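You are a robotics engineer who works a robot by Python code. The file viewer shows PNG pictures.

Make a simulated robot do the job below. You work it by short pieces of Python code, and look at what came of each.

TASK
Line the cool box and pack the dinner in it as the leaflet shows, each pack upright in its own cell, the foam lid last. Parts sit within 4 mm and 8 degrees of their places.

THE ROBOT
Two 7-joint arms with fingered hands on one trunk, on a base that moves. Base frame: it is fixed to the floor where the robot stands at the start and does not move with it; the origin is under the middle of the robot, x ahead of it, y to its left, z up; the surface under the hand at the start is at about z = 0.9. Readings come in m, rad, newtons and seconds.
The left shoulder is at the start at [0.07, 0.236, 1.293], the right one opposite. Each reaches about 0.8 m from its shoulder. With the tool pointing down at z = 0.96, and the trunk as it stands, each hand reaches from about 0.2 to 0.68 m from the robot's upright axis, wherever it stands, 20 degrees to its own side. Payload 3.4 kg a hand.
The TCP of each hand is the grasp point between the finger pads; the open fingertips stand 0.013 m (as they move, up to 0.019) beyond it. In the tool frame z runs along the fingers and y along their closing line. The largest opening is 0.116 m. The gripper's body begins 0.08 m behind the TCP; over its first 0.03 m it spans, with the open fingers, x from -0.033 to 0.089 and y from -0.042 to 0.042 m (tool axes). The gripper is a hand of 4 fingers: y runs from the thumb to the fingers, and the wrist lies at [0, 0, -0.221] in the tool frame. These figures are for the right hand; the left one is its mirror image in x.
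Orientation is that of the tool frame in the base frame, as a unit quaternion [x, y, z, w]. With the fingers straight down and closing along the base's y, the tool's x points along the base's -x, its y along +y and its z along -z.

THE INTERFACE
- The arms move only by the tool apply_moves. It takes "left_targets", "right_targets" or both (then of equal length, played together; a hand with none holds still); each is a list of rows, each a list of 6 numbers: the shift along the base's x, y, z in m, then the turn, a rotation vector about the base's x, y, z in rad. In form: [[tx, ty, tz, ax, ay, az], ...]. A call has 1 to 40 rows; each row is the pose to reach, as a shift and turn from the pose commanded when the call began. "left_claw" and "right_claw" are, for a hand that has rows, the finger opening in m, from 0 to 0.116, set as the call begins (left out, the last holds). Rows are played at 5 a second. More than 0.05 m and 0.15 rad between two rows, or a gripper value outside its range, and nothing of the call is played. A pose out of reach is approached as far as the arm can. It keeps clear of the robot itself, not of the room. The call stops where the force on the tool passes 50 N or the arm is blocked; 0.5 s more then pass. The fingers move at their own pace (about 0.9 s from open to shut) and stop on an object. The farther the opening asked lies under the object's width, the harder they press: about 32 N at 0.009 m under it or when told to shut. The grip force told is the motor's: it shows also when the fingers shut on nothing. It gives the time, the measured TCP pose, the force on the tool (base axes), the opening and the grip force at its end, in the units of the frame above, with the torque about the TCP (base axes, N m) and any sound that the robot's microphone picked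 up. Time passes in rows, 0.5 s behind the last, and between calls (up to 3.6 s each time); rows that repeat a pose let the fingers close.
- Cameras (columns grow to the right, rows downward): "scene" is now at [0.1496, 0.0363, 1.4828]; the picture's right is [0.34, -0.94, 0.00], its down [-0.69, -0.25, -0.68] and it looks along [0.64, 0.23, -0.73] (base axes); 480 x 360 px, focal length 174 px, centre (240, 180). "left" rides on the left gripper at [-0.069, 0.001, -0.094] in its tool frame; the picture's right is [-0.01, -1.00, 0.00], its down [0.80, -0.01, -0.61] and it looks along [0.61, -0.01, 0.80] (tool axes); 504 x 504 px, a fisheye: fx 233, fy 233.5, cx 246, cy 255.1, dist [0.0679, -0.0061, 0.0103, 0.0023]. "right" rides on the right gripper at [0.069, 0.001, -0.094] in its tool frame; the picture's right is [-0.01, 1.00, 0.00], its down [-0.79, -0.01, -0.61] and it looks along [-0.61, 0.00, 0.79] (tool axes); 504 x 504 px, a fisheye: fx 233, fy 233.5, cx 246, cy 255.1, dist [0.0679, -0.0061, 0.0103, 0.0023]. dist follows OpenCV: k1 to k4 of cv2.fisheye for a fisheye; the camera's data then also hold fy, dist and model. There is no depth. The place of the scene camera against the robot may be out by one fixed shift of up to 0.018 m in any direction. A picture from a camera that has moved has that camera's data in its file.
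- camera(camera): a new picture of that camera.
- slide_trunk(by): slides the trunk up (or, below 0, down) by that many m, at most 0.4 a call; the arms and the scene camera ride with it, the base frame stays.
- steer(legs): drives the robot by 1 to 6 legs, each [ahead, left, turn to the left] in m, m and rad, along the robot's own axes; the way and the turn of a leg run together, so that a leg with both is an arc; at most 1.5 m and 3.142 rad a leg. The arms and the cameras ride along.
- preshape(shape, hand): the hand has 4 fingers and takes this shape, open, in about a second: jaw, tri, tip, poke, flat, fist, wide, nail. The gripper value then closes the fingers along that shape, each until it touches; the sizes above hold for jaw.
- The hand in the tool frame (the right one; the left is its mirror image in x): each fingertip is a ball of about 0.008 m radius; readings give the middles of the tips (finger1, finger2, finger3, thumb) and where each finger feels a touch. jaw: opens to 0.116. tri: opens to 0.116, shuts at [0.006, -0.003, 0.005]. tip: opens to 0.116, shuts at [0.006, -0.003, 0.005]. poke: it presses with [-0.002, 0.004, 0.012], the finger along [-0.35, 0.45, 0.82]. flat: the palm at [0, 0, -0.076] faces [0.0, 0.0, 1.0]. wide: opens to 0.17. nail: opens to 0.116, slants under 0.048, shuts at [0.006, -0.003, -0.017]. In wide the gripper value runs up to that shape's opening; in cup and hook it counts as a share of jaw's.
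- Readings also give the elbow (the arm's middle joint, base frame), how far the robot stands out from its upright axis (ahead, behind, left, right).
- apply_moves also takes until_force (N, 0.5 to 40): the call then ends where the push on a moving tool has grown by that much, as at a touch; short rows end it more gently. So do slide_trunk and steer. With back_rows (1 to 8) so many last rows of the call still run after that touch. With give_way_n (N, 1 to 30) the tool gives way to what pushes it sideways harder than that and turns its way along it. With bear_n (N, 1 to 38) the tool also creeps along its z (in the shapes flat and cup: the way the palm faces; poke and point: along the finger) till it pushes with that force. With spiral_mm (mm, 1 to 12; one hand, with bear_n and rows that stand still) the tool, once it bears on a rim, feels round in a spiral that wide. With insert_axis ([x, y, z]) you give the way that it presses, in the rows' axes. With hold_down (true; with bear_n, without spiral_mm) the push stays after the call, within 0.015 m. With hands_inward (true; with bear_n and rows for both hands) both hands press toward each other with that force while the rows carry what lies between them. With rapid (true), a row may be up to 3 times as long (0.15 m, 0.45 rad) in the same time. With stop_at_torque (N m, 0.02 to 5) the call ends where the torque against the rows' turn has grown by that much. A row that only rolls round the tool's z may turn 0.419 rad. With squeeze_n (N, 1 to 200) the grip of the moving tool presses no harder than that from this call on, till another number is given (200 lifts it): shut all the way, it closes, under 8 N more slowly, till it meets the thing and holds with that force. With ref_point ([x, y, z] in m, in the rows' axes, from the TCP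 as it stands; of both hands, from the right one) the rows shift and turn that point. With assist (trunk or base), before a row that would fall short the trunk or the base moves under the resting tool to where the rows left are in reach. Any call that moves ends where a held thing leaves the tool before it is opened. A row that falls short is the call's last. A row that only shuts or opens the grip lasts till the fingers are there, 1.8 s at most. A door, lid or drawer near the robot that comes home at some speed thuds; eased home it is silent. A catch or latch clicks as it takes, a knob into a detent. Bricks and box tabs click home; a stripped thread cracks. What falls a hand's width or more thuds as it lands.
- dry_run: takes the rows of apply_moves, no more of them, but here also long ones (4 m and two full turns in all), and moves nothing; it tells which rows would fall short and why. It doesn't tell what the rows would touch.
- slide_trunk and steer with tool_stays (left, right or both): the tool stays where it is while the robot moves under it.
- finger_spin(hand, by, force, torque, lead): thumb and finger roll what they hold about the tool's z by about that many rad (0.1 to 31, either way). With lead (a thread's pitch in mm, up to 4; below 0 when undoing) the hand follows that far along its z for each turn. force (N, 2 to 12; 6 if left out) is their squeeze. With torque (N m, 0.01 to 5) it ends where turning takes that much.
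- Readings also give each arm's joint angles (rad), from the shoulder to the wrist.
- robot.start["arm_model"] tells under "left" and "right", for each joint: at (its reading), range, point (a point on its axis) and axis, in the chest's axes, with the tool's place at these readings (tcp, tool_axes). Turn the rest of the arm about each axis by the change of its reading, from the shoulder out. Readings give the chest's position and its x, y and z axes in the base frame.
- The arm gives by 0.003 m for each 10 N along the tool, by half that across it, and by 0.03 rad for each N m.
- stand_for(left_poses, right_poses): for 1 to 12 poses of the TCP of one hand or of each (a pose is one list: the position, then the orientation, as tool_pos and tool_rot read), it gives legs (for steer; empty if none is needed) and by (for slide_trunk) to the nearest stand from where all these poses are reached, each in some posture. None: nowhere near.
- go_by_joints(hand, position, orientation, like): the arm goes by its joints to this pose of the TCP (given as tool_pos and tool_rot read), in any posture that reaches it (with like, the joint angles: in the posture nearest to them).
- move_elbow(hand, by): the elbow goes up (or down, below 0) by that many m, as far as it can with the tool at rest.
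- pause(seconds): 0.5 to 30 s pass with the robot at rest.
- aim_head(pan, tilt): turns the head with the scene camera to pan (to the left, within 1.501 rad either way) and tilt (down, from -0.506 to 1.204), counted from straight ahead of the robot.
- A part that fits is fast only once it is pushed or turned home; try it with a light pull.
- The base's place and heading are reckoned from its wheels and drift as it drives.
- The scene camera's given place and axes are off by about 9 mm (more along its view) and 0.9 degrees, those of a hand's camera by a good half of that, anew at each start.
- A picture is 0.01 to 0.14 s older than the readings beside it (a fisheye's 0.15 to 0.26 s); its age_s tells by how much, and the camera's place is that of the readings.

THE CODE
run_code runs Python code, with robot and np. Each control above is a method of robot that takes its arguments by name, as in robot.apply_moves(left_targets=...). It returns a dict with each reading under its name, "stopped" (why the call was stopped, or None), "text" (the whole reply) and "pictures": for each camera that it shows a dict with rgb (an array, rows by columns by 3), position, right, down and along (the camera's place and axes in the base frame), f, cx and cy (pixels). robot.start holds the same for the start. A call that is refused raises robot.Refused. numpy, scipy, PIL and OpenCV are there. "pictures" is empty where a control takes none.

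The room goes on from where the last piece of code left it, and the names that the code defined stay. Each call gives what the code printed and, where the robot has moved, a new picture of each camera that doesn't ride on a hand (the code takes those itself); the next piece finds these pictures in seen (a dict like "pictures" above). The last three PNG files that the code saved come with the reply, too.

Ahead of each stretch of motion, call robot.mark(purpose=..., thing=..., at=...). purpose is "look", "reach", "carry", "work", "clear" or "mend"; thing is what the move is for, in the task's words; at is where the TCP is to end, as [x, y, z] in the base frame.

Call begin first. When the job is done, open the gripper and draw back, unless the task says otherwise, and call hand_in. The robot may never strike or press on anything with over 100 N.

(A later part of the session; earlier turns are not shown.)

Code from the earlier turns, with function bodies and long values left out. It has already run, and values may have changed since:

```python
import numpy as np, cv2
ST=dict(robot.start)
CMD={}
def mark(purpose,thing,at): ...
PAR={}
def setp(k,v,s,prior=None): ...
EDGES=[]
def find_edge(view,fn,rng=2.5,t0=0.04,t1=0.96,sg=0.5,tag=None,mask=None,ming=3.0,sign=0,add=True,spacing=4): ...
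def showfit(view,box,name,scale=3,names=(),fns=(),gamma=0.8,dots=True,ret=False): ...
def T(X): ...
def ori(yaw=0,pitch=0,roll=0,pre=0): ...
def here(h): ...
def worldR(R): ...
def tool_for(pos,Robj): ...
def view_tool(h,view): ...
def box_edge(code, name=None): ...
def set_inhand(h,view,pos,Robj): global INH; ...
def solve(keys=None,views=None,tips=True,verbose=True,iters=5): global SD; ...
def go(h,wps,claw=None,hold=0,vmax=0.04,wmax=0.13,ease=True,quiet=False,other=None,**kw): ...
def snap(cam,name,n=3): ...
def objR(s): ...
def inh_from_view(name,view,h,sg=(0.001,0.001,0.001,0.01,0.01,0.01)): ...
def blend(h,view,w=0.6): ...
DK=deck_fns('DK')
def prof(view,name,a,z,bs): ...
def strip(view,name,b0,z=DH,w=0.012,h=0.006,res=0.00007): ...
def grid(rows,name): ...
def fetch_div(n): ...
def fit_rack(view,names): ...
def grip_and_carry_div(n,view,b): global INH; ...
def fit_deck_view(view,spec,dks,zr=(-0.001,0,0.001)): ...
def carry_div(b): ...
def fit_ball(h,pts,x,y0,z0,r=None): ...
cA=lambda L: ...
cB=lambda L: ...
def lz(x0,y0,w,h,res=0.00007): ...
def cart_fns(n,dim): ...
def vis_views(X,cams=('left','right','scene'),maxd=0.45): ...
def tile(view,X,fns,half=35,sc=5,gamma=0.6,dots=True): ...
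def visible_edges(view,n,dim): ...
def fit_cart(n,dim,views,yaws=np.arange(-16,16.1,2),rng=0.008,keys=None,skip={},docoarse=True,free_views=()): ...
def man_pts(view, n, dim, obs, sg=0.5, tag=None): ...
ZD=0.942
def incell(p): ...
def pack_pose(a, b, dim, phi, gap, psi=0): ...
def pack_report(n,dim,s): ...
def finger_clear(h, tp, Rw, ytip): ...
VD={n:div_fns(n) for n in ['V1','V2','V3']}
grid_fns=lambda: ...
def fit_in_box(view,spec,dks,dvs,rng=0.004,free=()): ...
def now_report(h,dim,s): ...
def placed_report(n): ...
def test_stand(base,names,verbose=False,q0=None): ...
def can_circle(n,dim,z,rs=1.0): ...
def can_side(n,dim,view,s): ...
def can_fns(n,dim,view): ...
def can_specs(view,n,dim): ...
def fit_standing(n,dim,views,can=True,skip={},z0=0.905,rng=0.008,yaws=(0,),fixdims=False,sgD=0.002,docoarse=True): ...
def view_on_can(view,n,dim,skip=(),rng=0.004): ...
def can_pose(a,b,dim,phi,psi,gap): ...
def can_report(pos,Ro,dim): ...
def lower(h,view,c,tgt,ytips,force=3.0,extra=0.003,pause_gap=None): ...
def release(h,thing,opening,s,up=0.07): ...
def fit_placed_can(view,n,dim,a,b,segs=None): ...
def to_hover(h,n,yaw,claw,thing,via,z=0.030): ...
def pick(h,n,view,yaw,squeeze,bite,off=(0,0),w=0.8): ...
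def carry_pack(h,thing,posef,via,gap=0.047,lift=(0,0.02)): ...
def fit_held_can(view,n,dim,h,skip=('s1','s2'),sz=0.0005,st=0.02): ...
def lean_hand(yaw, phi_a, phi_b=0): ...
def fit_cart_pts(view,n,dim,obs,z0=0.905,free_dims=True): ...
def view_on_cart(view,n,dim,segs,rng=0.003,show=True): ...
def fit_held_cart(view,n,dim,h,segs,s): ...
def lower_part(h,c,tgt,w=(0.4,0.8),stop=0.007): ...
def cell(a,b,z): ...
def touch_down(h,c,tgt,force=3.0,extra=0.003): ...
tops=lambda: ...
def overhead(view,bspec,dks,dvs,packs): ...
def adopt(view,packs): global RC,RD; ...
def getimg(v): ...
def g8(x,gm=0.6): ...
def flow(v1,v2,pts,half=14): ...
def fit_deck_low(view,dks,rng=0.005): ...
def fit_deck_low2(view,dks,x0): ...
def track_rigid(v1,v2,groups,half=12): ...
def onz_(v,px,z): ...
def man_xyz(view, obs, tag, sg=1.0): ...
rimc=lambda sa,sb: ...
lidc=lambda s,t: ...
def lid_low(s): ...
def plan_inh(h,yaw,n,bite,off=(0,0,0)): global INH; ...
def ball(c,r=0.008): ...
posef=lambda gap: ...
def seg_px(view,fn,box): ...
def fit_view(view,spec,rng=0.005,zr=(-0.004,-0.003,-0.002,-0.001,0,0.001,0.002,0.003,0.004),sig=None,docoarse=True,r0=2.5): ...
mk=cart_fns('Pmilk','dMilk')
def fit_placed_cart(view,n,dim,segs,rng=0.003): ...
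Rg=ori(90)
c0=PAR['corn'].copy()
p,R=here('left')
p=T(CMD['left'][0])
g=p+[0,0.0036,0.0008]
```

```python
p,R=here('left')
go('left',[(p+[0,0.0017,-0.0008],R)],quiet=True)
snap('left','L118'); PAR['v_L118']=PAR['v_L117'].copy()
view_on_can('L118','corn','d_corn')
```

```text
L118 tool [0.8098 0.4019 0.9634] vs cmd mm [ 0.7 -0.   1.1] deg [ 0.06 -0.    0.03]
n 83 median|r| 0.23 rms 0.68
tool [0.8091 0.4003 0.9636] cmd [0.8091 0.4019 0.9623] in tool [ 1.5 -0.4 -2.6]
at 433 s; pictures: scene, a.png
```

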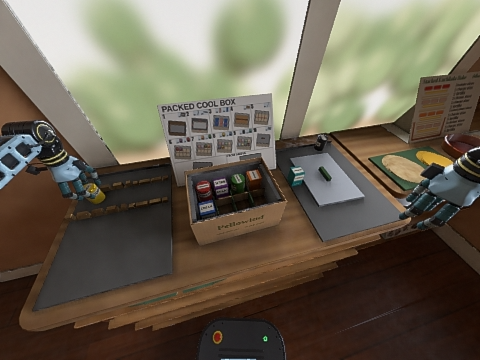

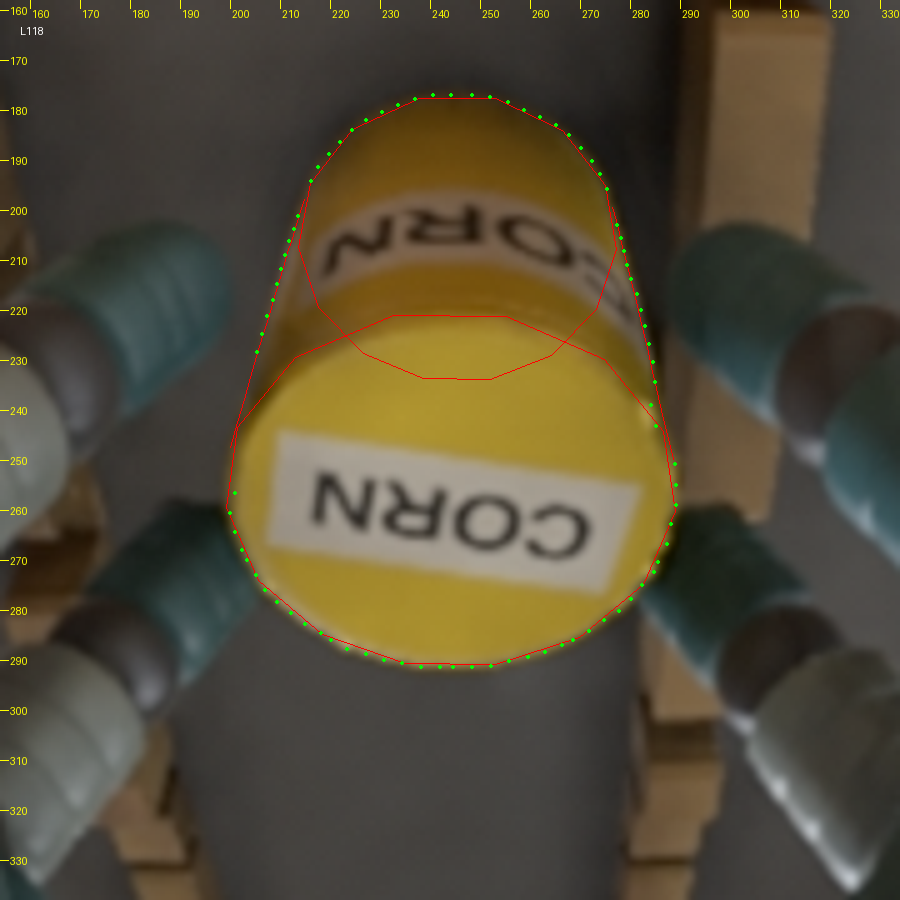

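```python
p,R=here('left'); mark('reach','corn can',p)
r=go('left',[(p,R)],claw=0.0,hold=6,squeeze_n=14); print(ST['left_touch'],ST['left_fingertips'])
def can_x0(h):
    t=np.array(ST[h+'_fingertips']); yp=np.abs(t[t[:,0]>0,1]).mean(); ym=np.abs(t[t[:,0]<0,1]).mean(); return round(1000*(yp**2-ym**2)/0.076,1)
print('x0',can_x0('left'))
snap('left','L119'); PAR['v_L119']=PAR['v_L118'].copy()
view_on_can('L119','corn','d_corn',skip=('s1','s2'))
set_inhand('left','L119',PAR['corn'][:3],objR(PAR['corn']))
```

```text
left err mm [ 0.9 -0.1  1.1] deg [ 0.03 -0.1  -0.06]
t 435.1 stopped: no
left T [0.81   0.4018 0.9634] F [-0.9 -1.1  1.5] M [-0.02  0.02 -0.02] open 0.0282 grip 9.9 q [ 1.16  1.06 -1.11  0.91 -1.78  1.52  0.05]
[[-0.0152, 0.017, 0.0033], [0.0149, 0.017, 0.004], [0.0149, -0.0167, 0.0047], [-0.0151, -0.0169, 0.0034]] [[-0.0185, 0.0209, 0.0036], [0.0191, 0.0205, 0.0041], [0.0194, -0.021, 0.004], [-0.0194, -0.0206, 0.0044]]
x0 0.0
L119 tool [0.8101 0.4022 0.9629] vs cmd mm [1.  0.2 0.6] deg [ 0.06 -0.01  0.03]
n 60 median|r| 0.46 rms 0.73
tool [0.8095 0.4001 0.9625] cmd [0.8091 0.4019 0.9623] in tool [ 1.4 -0.  -3.7]
tool [0.8095 0.4001 0.9625] in hand [ 1.4 -0.  -3.7]
at 435 s; pictures: scene, a.png
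```

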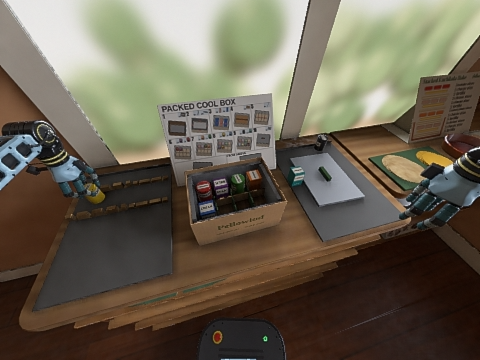

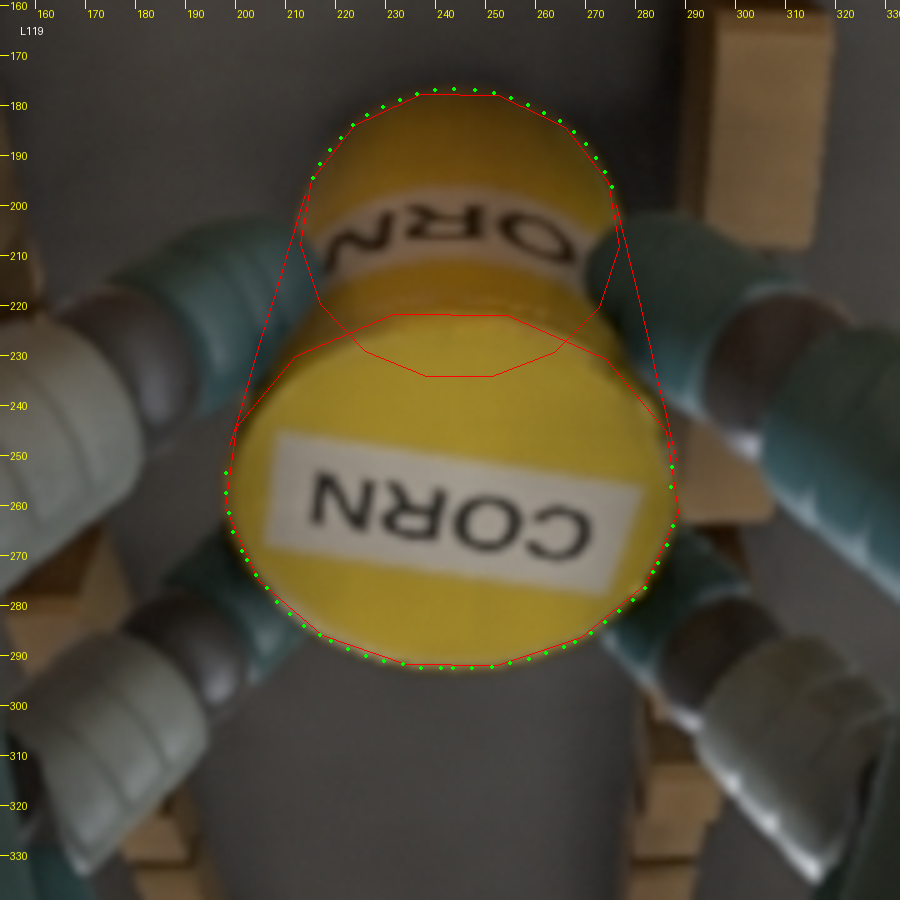

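```python
tgt=(-0.0428,0.029)
posef=lambda gap: can_pose(tgt[0],tgt[1],'d_corn',7.5,0,gap)
r=carry_pack('left','corn can',posef,via=[(0.68,0.18,1.118)],lift=(-0.02,-0.015))
print('x0',can_x0('left'))
snap('left','L120')
inh_from_view('corn','L120','left')
tops=lambda: list(cart_fns('Pmilk','dMilk').values())[:4]+list(cart_fns('Porange','d_orange').values())[:4]+list(cart_fns('Pblue','d_blue').values())[:4]+[can_circle('Pred','d_red',0),can_circle('Pgreen','d_green',0)]
showfit('L120',(0,0,504,420),'a.png',scale=3,fns=grid_fns()+[box_edge(s+'o') for s in 'NFLR']+tops()+list(can_fns('corn','d_corn','L120').values()),gamma=0.55,dots=False)
```

```text
21 rows: every row is in reach
left fingertips at the last pose, as now bent (base frame): [[0.562, 0.182, 0.999], [0.577, 0.147, 0.999], [0.616, 0.164, 0.994], [0.6, 0.199, 0.994]]
left err mm [-0.4  1.6  0. ] deg [ 0.23 -0.41 -0.19]
t 440.9 stopped: no
left T [ 0.6265 -0.0469  1.049 ] F [-0.5 -0.7 -0.4] M [-0.01  0.    0.04] open 0.0276 grip 13.7 q [ 1.46  0.5  -1.4   1.68 -1.52  1.7   1.48]
[[-0.0152, 0.0158, 0.0038], [0.0148, 0.0167, 0.0046], [0.0148, -0.0176, 0.0042], [-0.0157, -0.0161, 0.004]]
x0 -0.3
L120 tool [ 0.6272 -0.0466  1.049 ] vs cmd mm [ 0.2  1.9 -0. ] deg [ 0.32 -0.34 -0.11]
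at 441 s; pictures: scene, a.png
```

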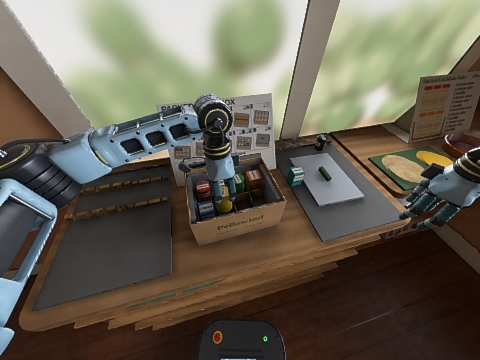

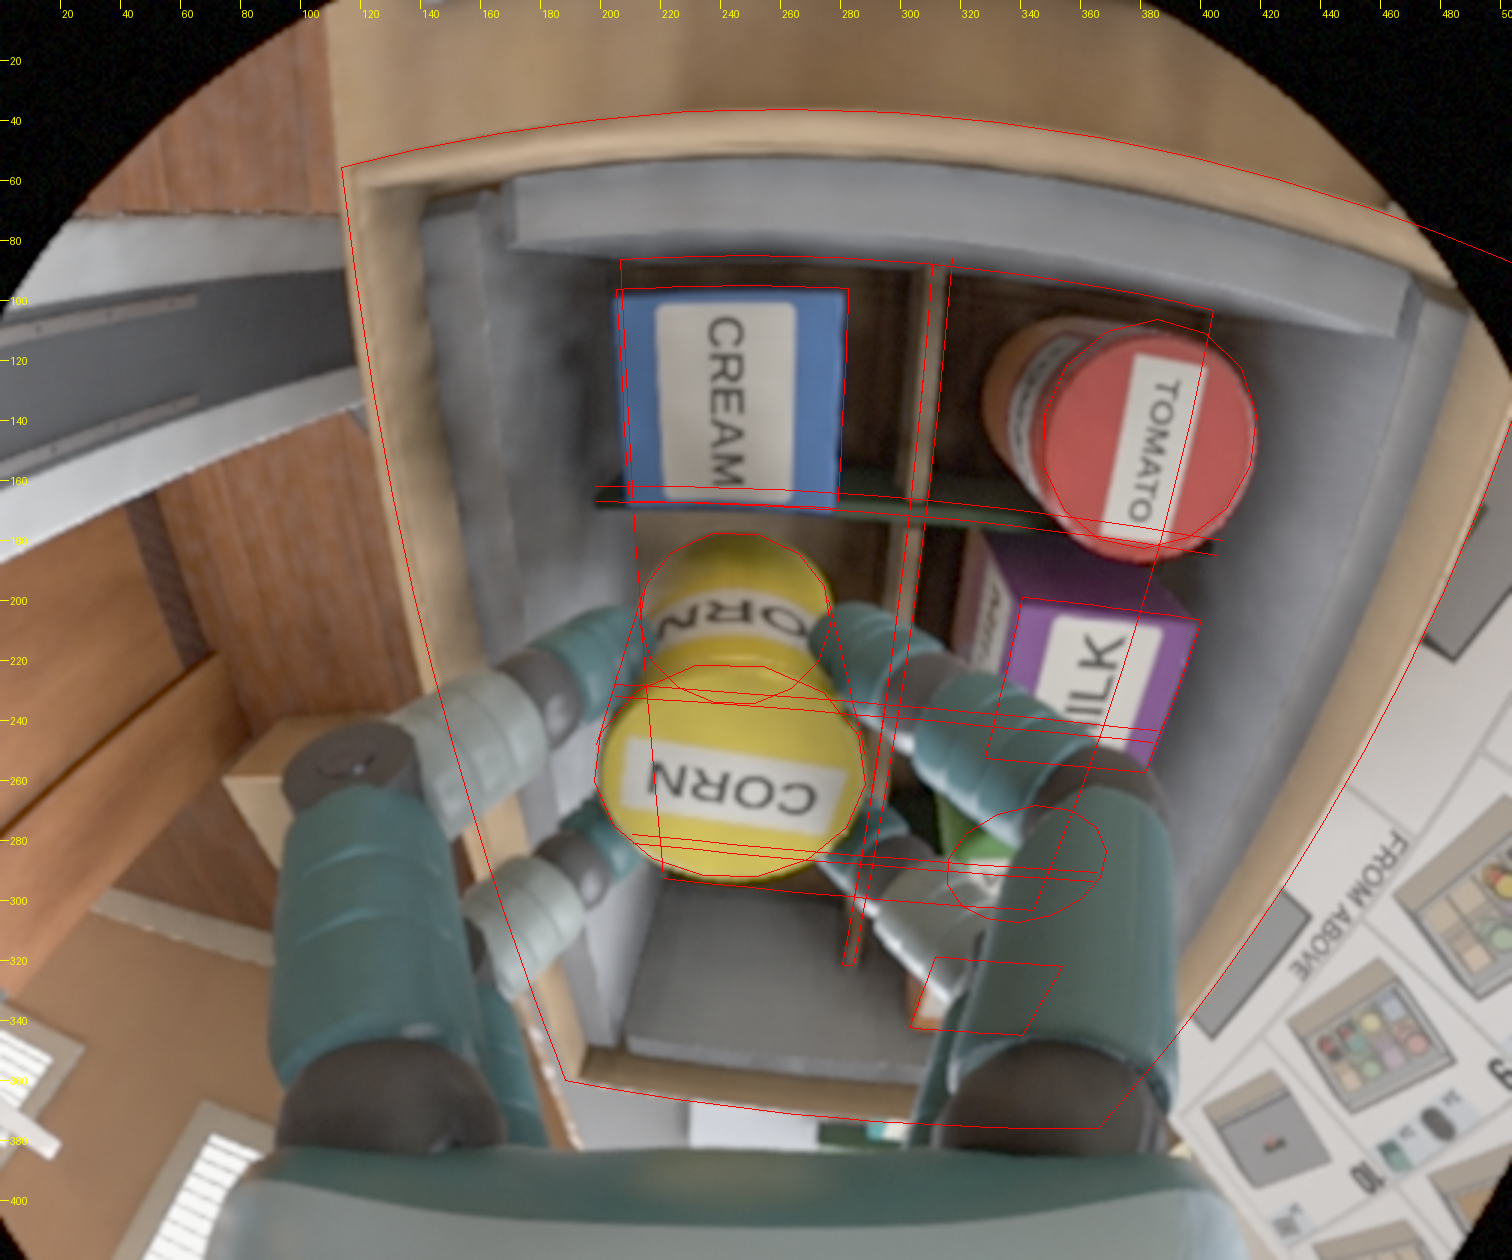

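```python
spec120=[('Lo',box_edge('Lo'),(125,20,450,75)),('No',box_edge('No'),(100,75,145,225)),('Fo',box_edge('Fo'),(395,160,498,340)),('Ro',box_edge('Ro'),(200,350,300,380)),('sN',DK['sN'],(280,95,330,158)),('sF',DK['sF'],(280,95,330,158)),('sF',DK['sF'],(280,178,330,200)),('sN',DK['sN'],(280,178,330,198)),
 ('V1R',VD['V1']['tR'],(200,160,212,175)),('V1R',VD['V1']['tR'],(283,160,298,180)),('V1R',VD['V1']['tR'],(312,160,345,185)),('mL',mk['tL'],(343,190,398,212)),('mF',mk['tF'],(370,210,405,250))]
fl=fit_view('L120',spec120,rng=0.003,zr=(-0.002,-0.001,0,0.001,0.002),sig=[0.003]*3+[0.004]*3)
keep={k:PAR[k].copy() for k in ('Pred','Pblue')}
setp('Pblue',PAR['Pblue'],[0.004,0.004,0.0004,0.05,1e-4,1e-4])
fit_placed_cart('L120','Pblue','d_blue',[('tN',0.1,0.9),('tF',0.1,0.9),('tL',0.02,0.17),('tL',0.83,0.98),('tR',0.02,0.17),('tR',0.83,0.98)])
fit_placed_can('L120','Pred','d_red',0.0425,0.085)
c=fit_held_can('L120','corn','d_corn','left')
showfit('L120',(90,20,504,390),'a.png',scale=3.4,fns=fl+tops()+list(can_fns('corn','d_corn','L120').values()),gamma=0.55)
```

```text
coarse [ 0.  -2.5 -2. ]
n 194 median|r| 0.32 rms 0.75
L120 fv0Lo 26 0.17 0.71
L120 fv4sN 15 0.81 0.17
L120 fv8V1R 3 -0.64 0.07
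L120 fv11mL 5 -0.64 0.33
L120 fv12mF 10 -1.37 0.14
v_L120 [ 0.5 -0.6 -2.8 -0.2 -2.  -0. ] +- [0.4 0.3 0.1 1.4 2.  1.9]
tool [ 0.6275 -0.0444  1.0508] cmd [ 0.6269 -0.0485  1.049 ]
Pblue cell frame [-40.8  87.5  66.6] box [ -40.6   88.5 1008.6] deck [-41.   86.5  66.1] yaw 0.7
Pred cell frame [44.3 85.4 61.8] box [  44.5   86.3 1003.8] deck [44.1 84.4 61.3] yaw -3.4
in tool [ 3.  -0.1 -3.2]
will stand at a -41.2 b 33.4, gap 48.5 mm, lean a 6.8 b -1.8 deg
at 441 s; pictures: a.png
```

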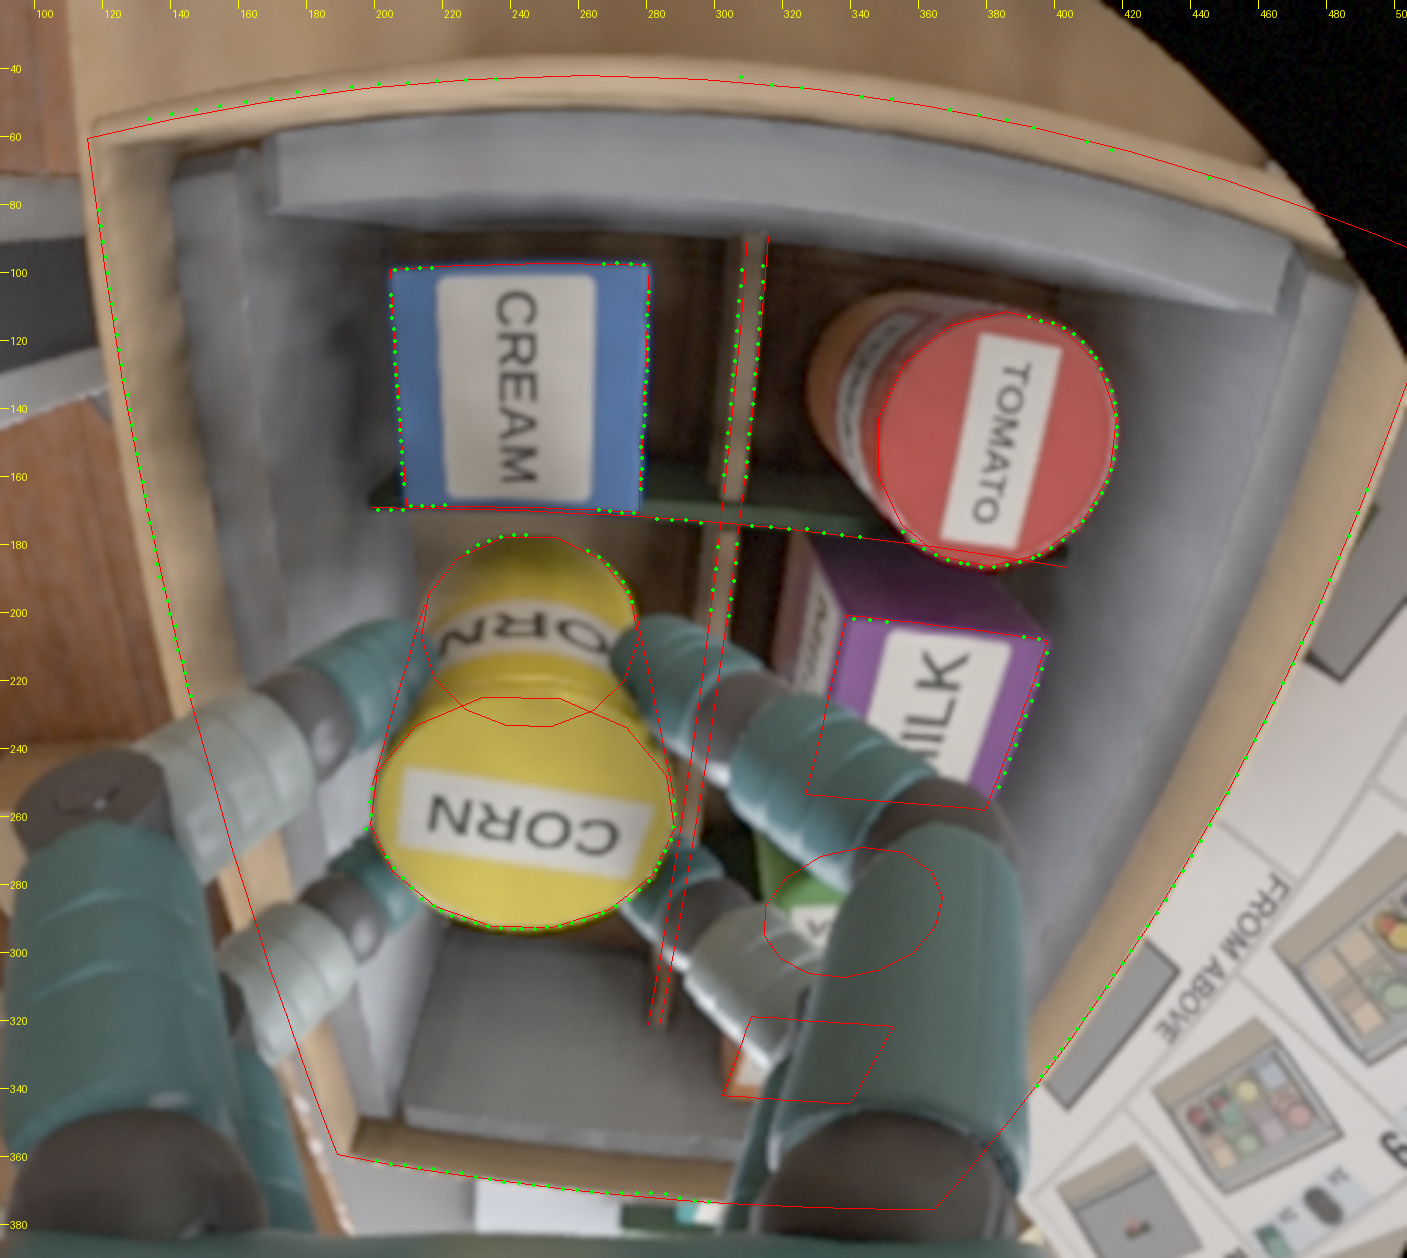

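```python
for k in keep: PAR[k]=keep[k].copy()
EDGES[:]=[e for e in EDGES if e['view']!='L120']; PAR['v_L120']=np.zeros(6)
fl=fit_view('L120',spec120,sig=[0.003]*3+[0.004]*3,docoarse=False,r0=2.2)
setp('Pblue',PAR['Pblue'],[0.004,0.004,0.0004,0.05,1e-4,1e-4])
fit_placed_cart('L120','Pblue','d_blue',[('tN',0.1,0.9),('tF',0.1,0.9),('tL',0.02,0.17),('tL',0.83,0.98),('tR',0.02,0.17),('tR',0.83,0.98)])
fit_placed_can('L120','Pred','d_red',0.0425,0.085)
c=fit_held_can('L120','corn','d_corn','left',st=0.008)
showfit('L120',(90,20,504,390),'a.png',scale=3.4,fns=fl+tops()+list(can_fns('corn','d_corn','L120').values()),gamma=0.55)
```

```text
n 170 median|r| 0.5 rms 1.2
L120 fv10V1R 6 -2.7 0.09
L120 fv1No 36 -0.55 0.39
L120 fv4sN 15 0.78 0.09
L120 fv11mL 3 0.94 0.2
L120 fv12mF 10 -0.55 0.12
v_L120 [  2.2   1.8  -1.2   5.1 -11.7  -2.8] +- [0.5 0.3 0.1 1.4 2.1 2.3]
tool [ 0.6281 -0.0467  1.0506] cmd [ 0.6269 -0.0485  1.049 ]
Pblue cell frame [-40.5  85.4  66.6] box [ -40.3   86.3 1008.6] deck [-40.7  84.4  66.2] yaw 0.5
Pred cell frame [44.1 83.1 61.7] box [  44.3   84.1 1003.7] deck [43.8 82.1 61.2] yaw -3.4
in tool [ 2.3 -0.2 -3.5]
will stand at a -41.3 b 31.3, gap 48.4 mm, lean a 7.4 b -1.5 deg
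at 441 s; pictures: a.png
```

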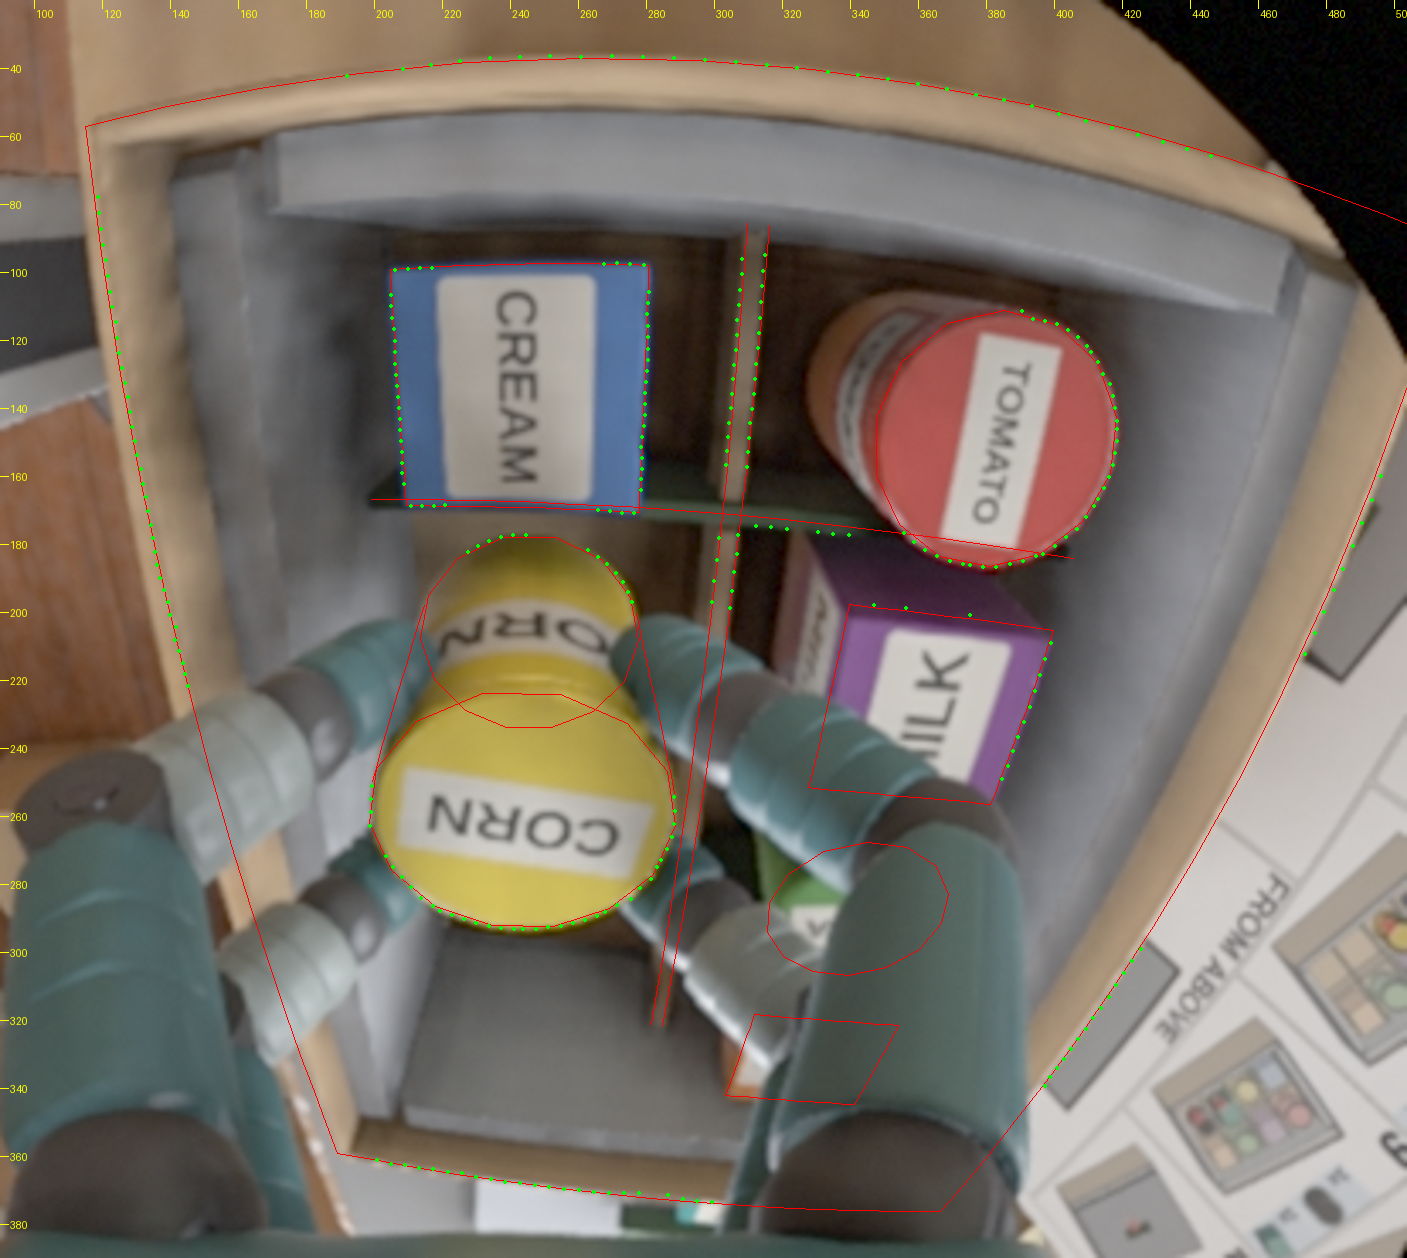

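```python
for k in keep: PAR[k]=keep[k].copy()
specL=[s for s in spec120 if s[0] not in('Lo','Ro')]
EDGES[:]=[e for e in EDGES if e['view']!='L120']; PAR['v_L120']=np.array([0.5,-0.6,-2.0,0,-2,0])*1e-3
fl=fit_view('L120',specL,sig=[0.002]*3+[0.004]*3,docoarse=False,r0=2.2)
c=fit_held_can('L120','corn','d_corn','left',st=0.008)
tgt=(-0.0430,0.0295)
r=lower_part('left',c,tgt,w=(0.7,0.8))
snap('left','L121'); PAR['v_L121']=PAR['v_L120'].copy()
inh_from_view('corn','L121','left')
showfit('L121',(40,0,504,420),'a.png',scale=3,fns=grid_fns()+[box_edge(s+'o') for s in 'NFLR']+tops(),gamma=0.55,dots=False)
```

```text
n 144 median|r| 0.36 rms 0.69
L120 fv2sN 15 0.66 0.11
L120 fv10mF 10 -1.26 0.12
v_L120 [ 0.9 -0.4 -3.   2.2 -5.2  1.8] +- [0.5 0.4 0.3 2.5 2.7 1.9]
tool [ 0.6275 -0.0442  1.0509] cmd [ 0.6269 -0.0485  1.049 ]
in tool [ 2.3 -0.2 -3.5]
will stand at a -41.3 b 33.7, gap 48.9 mm, lean a 6.9 b -1.3 deg
left err mm [-1.7  2.7  1.6] deg [ 0.23 -0.41 -0.19]
t 443.6 stopped: no
left T [ 0.6243 -0.0492  1.0087] F [ 0.1  0.7 -0.9] M [ 0.01 -0.    0.02] open 0.0276 grip 13.4 q [ 1.4   0.5  -1.45  1.67 -1.59  1.63  1.47]
L121 tool [ 0.6248 -0.0489  1.0085] vs cmd mm [-1.2  3.1  1.3] deg [ 0.32 -0.33 -0.16]
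at 444 s; pictures: scene, a.png
```

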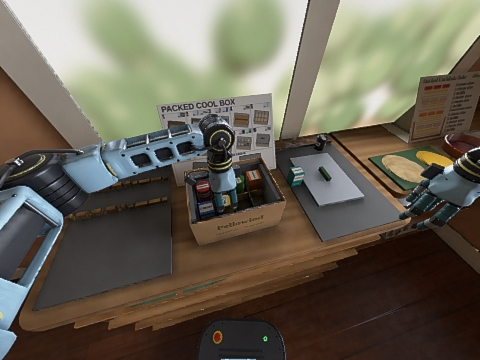

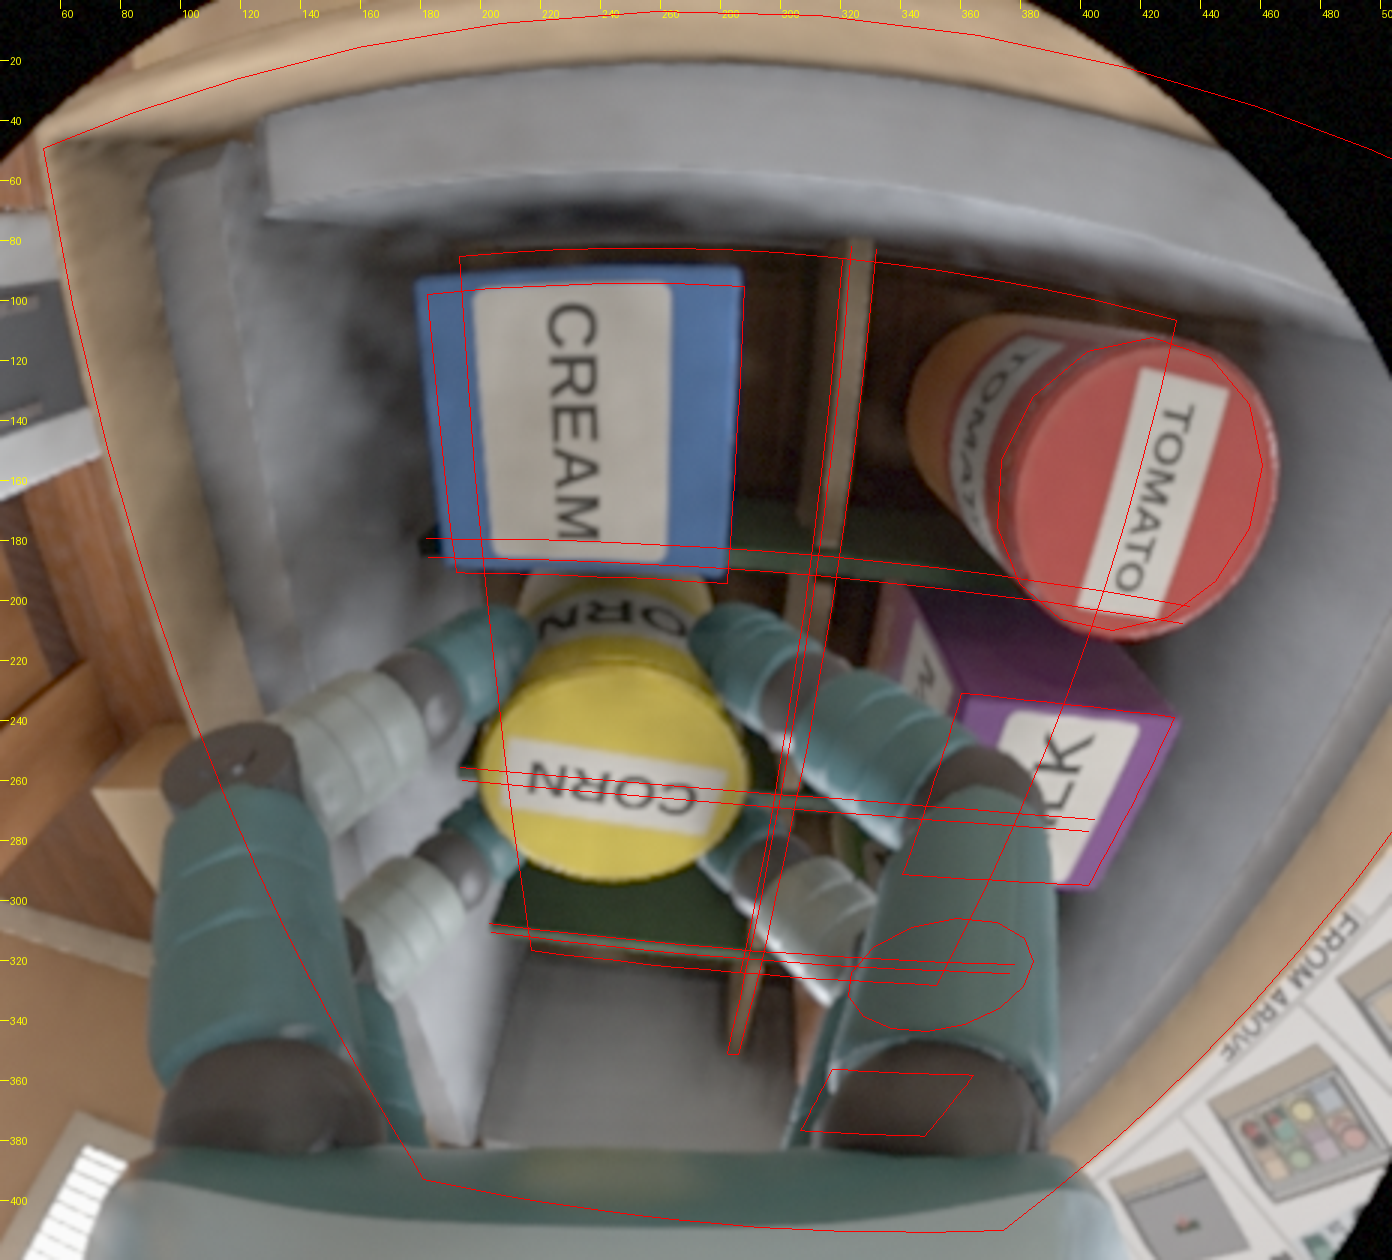

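```python
spec121=[('No',box_edge('No'),(40,75,110,235)),('Fo',box_edge('Fo'),(405,270,500,385)),('sN',DK['sN'],(280,90,340,172)),('sF',DK['sF'],(280,90,340,175)),('sF',DK['sF'],(280,198,340,222)),('sF',DK['sF'],(270,325,300,348)),('sN',DK['sN'],(270,325,300,348)),
 ('V1R',VD['V1']['tR'],(285,170,308,200)),('V1R',VD['V1']['tR'],(322,170,370,205)),('V2R',VD['V2']['tR'],(290,255,330,280)),('V2L',VD['V2']['tL'],(290,255,325,280)),('V3L',VD['V3']['tL'],(208,300,282,325)),('mL',mk['tL'],(365,220,430,245)),('mF',mk['tF'],(395,243,440,290))]
PAR['v_L121']=np.array([0.5,0,-1.5,0,-2,0])*1e-3
fl=fit_view('L121',spec121,rng=0.002,zr=(-0.001,0,0.001),sig=[0.002]*3+[0.004]*3,docoarse=True,r0=2.2)
setp('Pblue',PAR['Pblue'],[0.004,0.004,0.0004,0.05,1e-4,1e-4])
fit_placed_cart('L121','Pblue','d_blue',[('tN',0.1,0.9),('tF',0.1,0.9),('tL',0.02,0.17),('tL',0.83,0.98),('tR',0.02,0.17),('tR',0.83,0.98)])
fit_placed_can('L121','Pred','d_red',0.0435,0.085)
inh_from_view('corn','L121','left'); c=can_report(PAR['corn'][:3],objR(PAR['corn']),'d_corn')
showfit('L121',(40,0,504,400),'a.png',scale=3.2,fns=fl+tops()+list(can_fns('corn','d_corn','L121').values()),gamma=0.55)
```

```text
coarse [-0.5 -1.   0. ]
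n 165 median|r| 0.27 rms 0.69
L121 fv5sF 5 -0.51 0.18
L121 fv6sN 4 -0.25 0.67
L121 fv8V1R 7 0.68 0.24
L121 fv9V2R 7 0.04 0.67
L121 fv12mL 11 -0.8 0.27
v_L121 [  2.1  -0.5  -2.2   2.  -10.2   1.7] +- [0.2 0.2 0.1 1.4 1.5 1.2]
tool [ 0.6256 -0.0468  1.0097] cmd [ 0.6259 -0.0519  1.0071]
Pblue cell frame [-40.3  88.3  67.4] box [ -40.1   89.3 1009.4] deck [-40.6  87.3  67. ] yaw 0.2
Pred cell frame [44.8 85.6 62.5] box [  45.    86.6 1004.5] deck [44.5 84.6 62.1] yaw -3.4
will stand at a -44.1 b 31.2, gap 7.6 mm, lean a 7.5 b -0.4 deg
at 444 s; pictures: a.png
```

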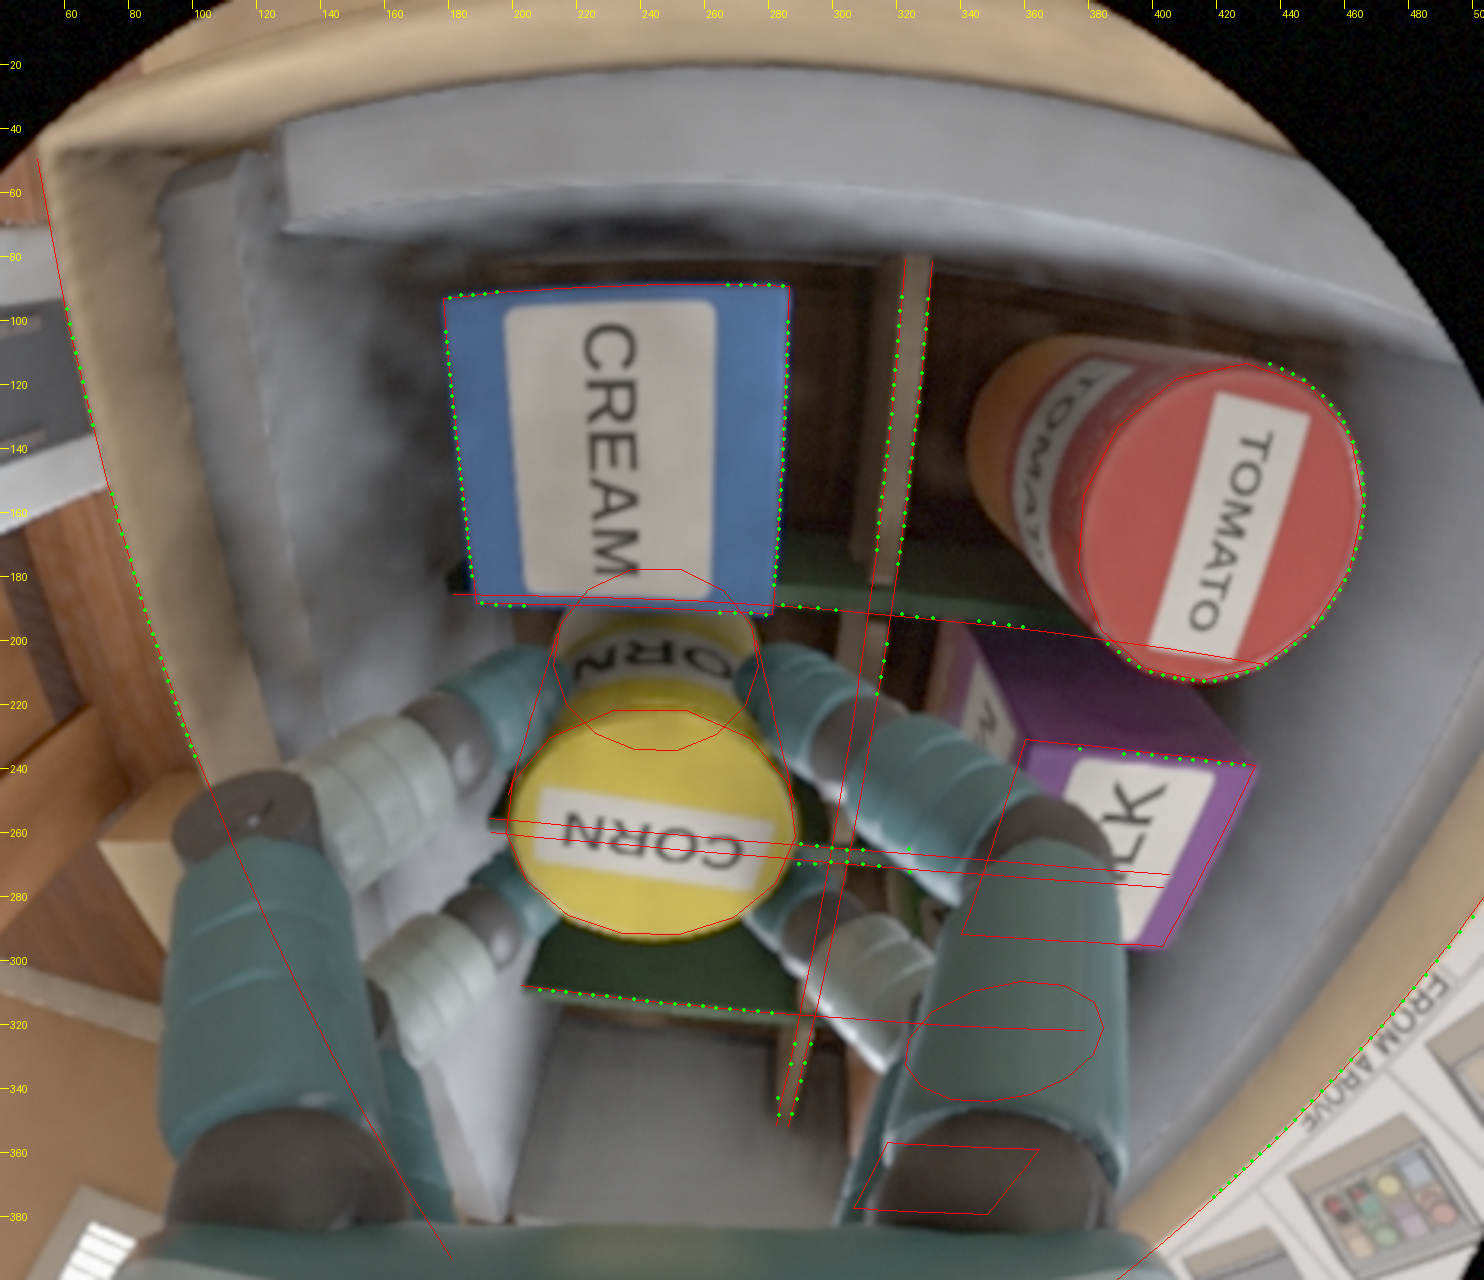

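```python
r=touch_down('left',c,(c[0]+0.0007,c[1]-0.0011))
snap('left','L122'); PAR['v_L122']=PAR['v_L121'].copy()
fl=fit_view('L122',spec121,rng=0.002,zr=(-0.001,0,0.001),sig=[0.002]*3+[0.004]*3,docoarse=True,r0=2.2)
inh_from_view('corn','L122','left'); c=can_report(PAR['corn'][:3],objR(PAR['corn']),'d_corn')
tp,Rw=view_tool('left','L122'); print(finger_clear('left',tp,Rw,0.027), can_x0('left'))
showfit('L122',(40,0,504,400),'a.png',scale=2.6,fns=fl+tops()+list(can_fns('corn','d_corn','L122').values()),gamma=0.55)
```

```text
left err mm [-1.2  2.7  6. ] deg [ 0.33 -0.33 -0.1 ]
t 445.6 stopped: stopped in row 7 (left hand): the force on the tool changed by as much as w
left T [ 0.6255 -0.0503  1.0025] F [-0.2  0.1 -0.3] M [ 0.01  0.01 -0.01] open 0.0277 grip 14.4 q [ 1.39  0.5  -1.46  1.66 -1.6   1.62  1.47]
went down [-0.8  1.1  4.6] of 7.6
L122 tool [ 0.6246 -0.05    1.0026] vs cmd mm [-2.1  3.   0.1] deg [ 0.33 -0.17 -0.16]
coarse [-0.5 -0.5  0. ]
n 162 median|r| 0.26 rms 1.0
L122 fv13mF 11 -2.03 0.11
L122 fv10V2L 6 -0.37 0.84
L122 fv12mL 3 -1.84 1.43
v_L122 [ 1.8 -0.5 -2.7  4.4 -6.8  7.1] +- [0.2 0.2 0.1 1.4 1.5 1.2]
tool [ 0.6256 -0.0474  1.004 ] cmd [ 0.6267 -0.053   1.0025]
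will stand at a -43.9 b 30.8, gap 2.0 mm, lean a 7.3 b -0.6 deg
{'front': 2.4} -0.3
at 446 s; pictures: scene, a.png
```

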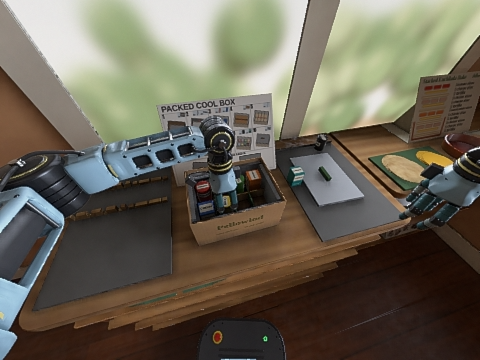

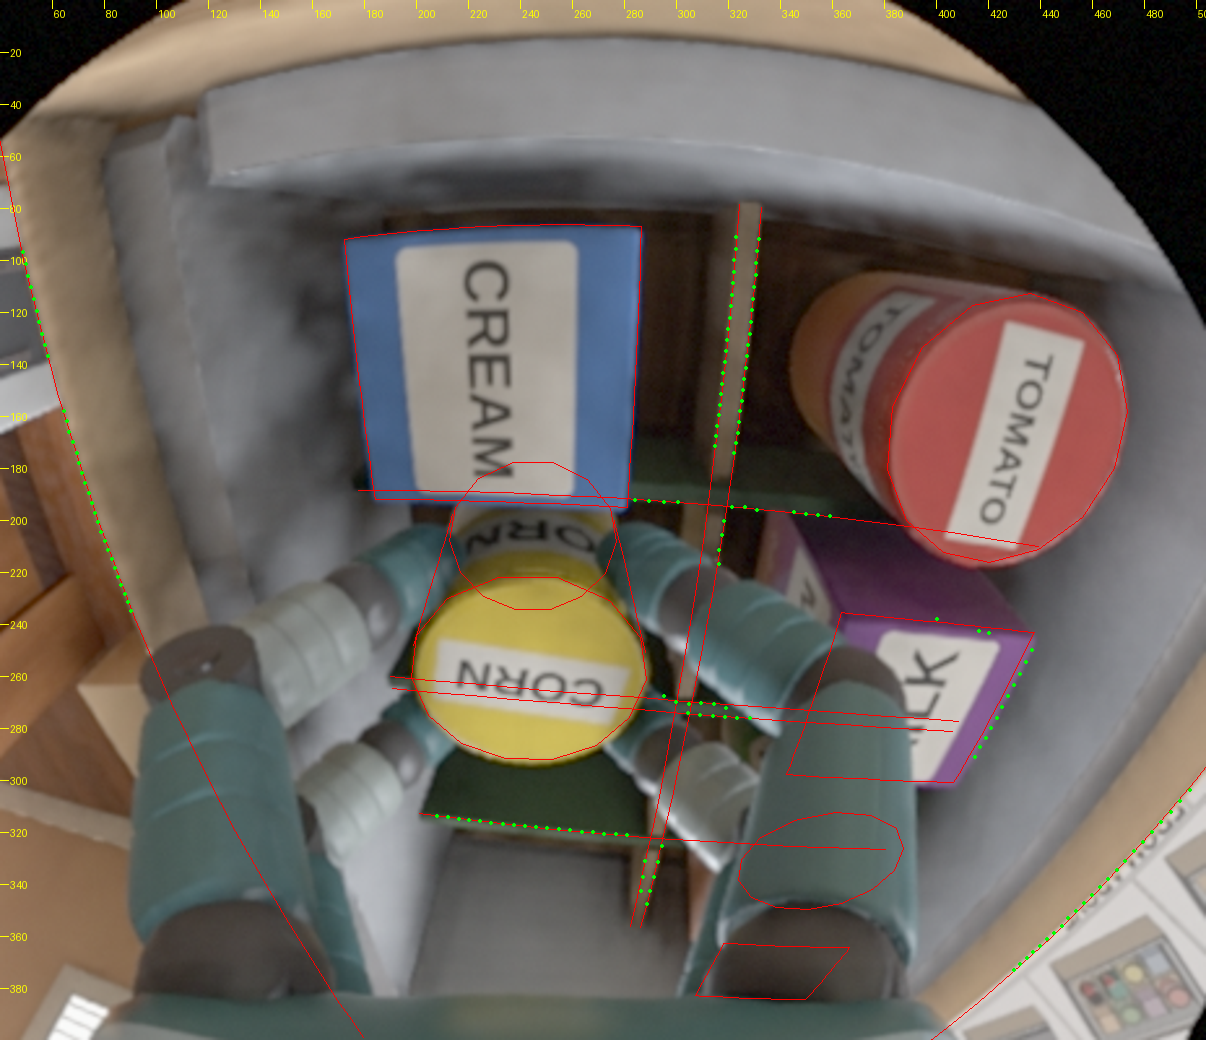

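```python
r=release('left','corn can',0.038,-0.5,up=0.075)
snap('left','L123'); PAR['v_L123']=PAR['v_L122'].copy()*0.7
setp('Pcorn',list(cell(-0.0435,0.030,ZD+0.0004+PAR['d_corn'][2]))+[0,0,0],[0.005,0.005,0.0004,1e-4,1e-4,1e-4])
tops=lambda: sum([list(cart_fns(n,d).values())[:4] for n,d in [('Pmilk','dMilk'),('Porange','d_orange'),('Pblue','d_blue'),('Pteal','d_teal')] if n in PAR],[])+[can_circle(n,d,0) for n,d in [('Pred','d_red'),('Pgreen','d_green'),('Pcorn','d_corn'),('Pblack','d_black')] if n in PAR]
showfit('L123',(60,0,504,400),'a.png',scale=3.2,fns=grid_fns()+[box_edge(s+'o') for s in 'NFLR']+tops(),gamma=0.55,dots=False)
```

```text
left err mm [0.7 1.7 1.8] deg [ 0.23 -0.41 -0.19]
t 449.0 stopped: no
left T [ 0.6274 -0.0512  1.0793] F [ 0.2  0.8 -0.2] M [-0.01  0.   -0.02] open 0.0387 grip 0.2 q [ 1.51  0.48 -1.37  1.65 -1.48  1.76  1.49]
L123 tool [ 0.6272 -0.0507  1.0793] vs cmd mm [0.5 2.2 1.8] deg [ 0.29 -0.1  -0.12]
at 449 s; pictures: scene, a.png
```

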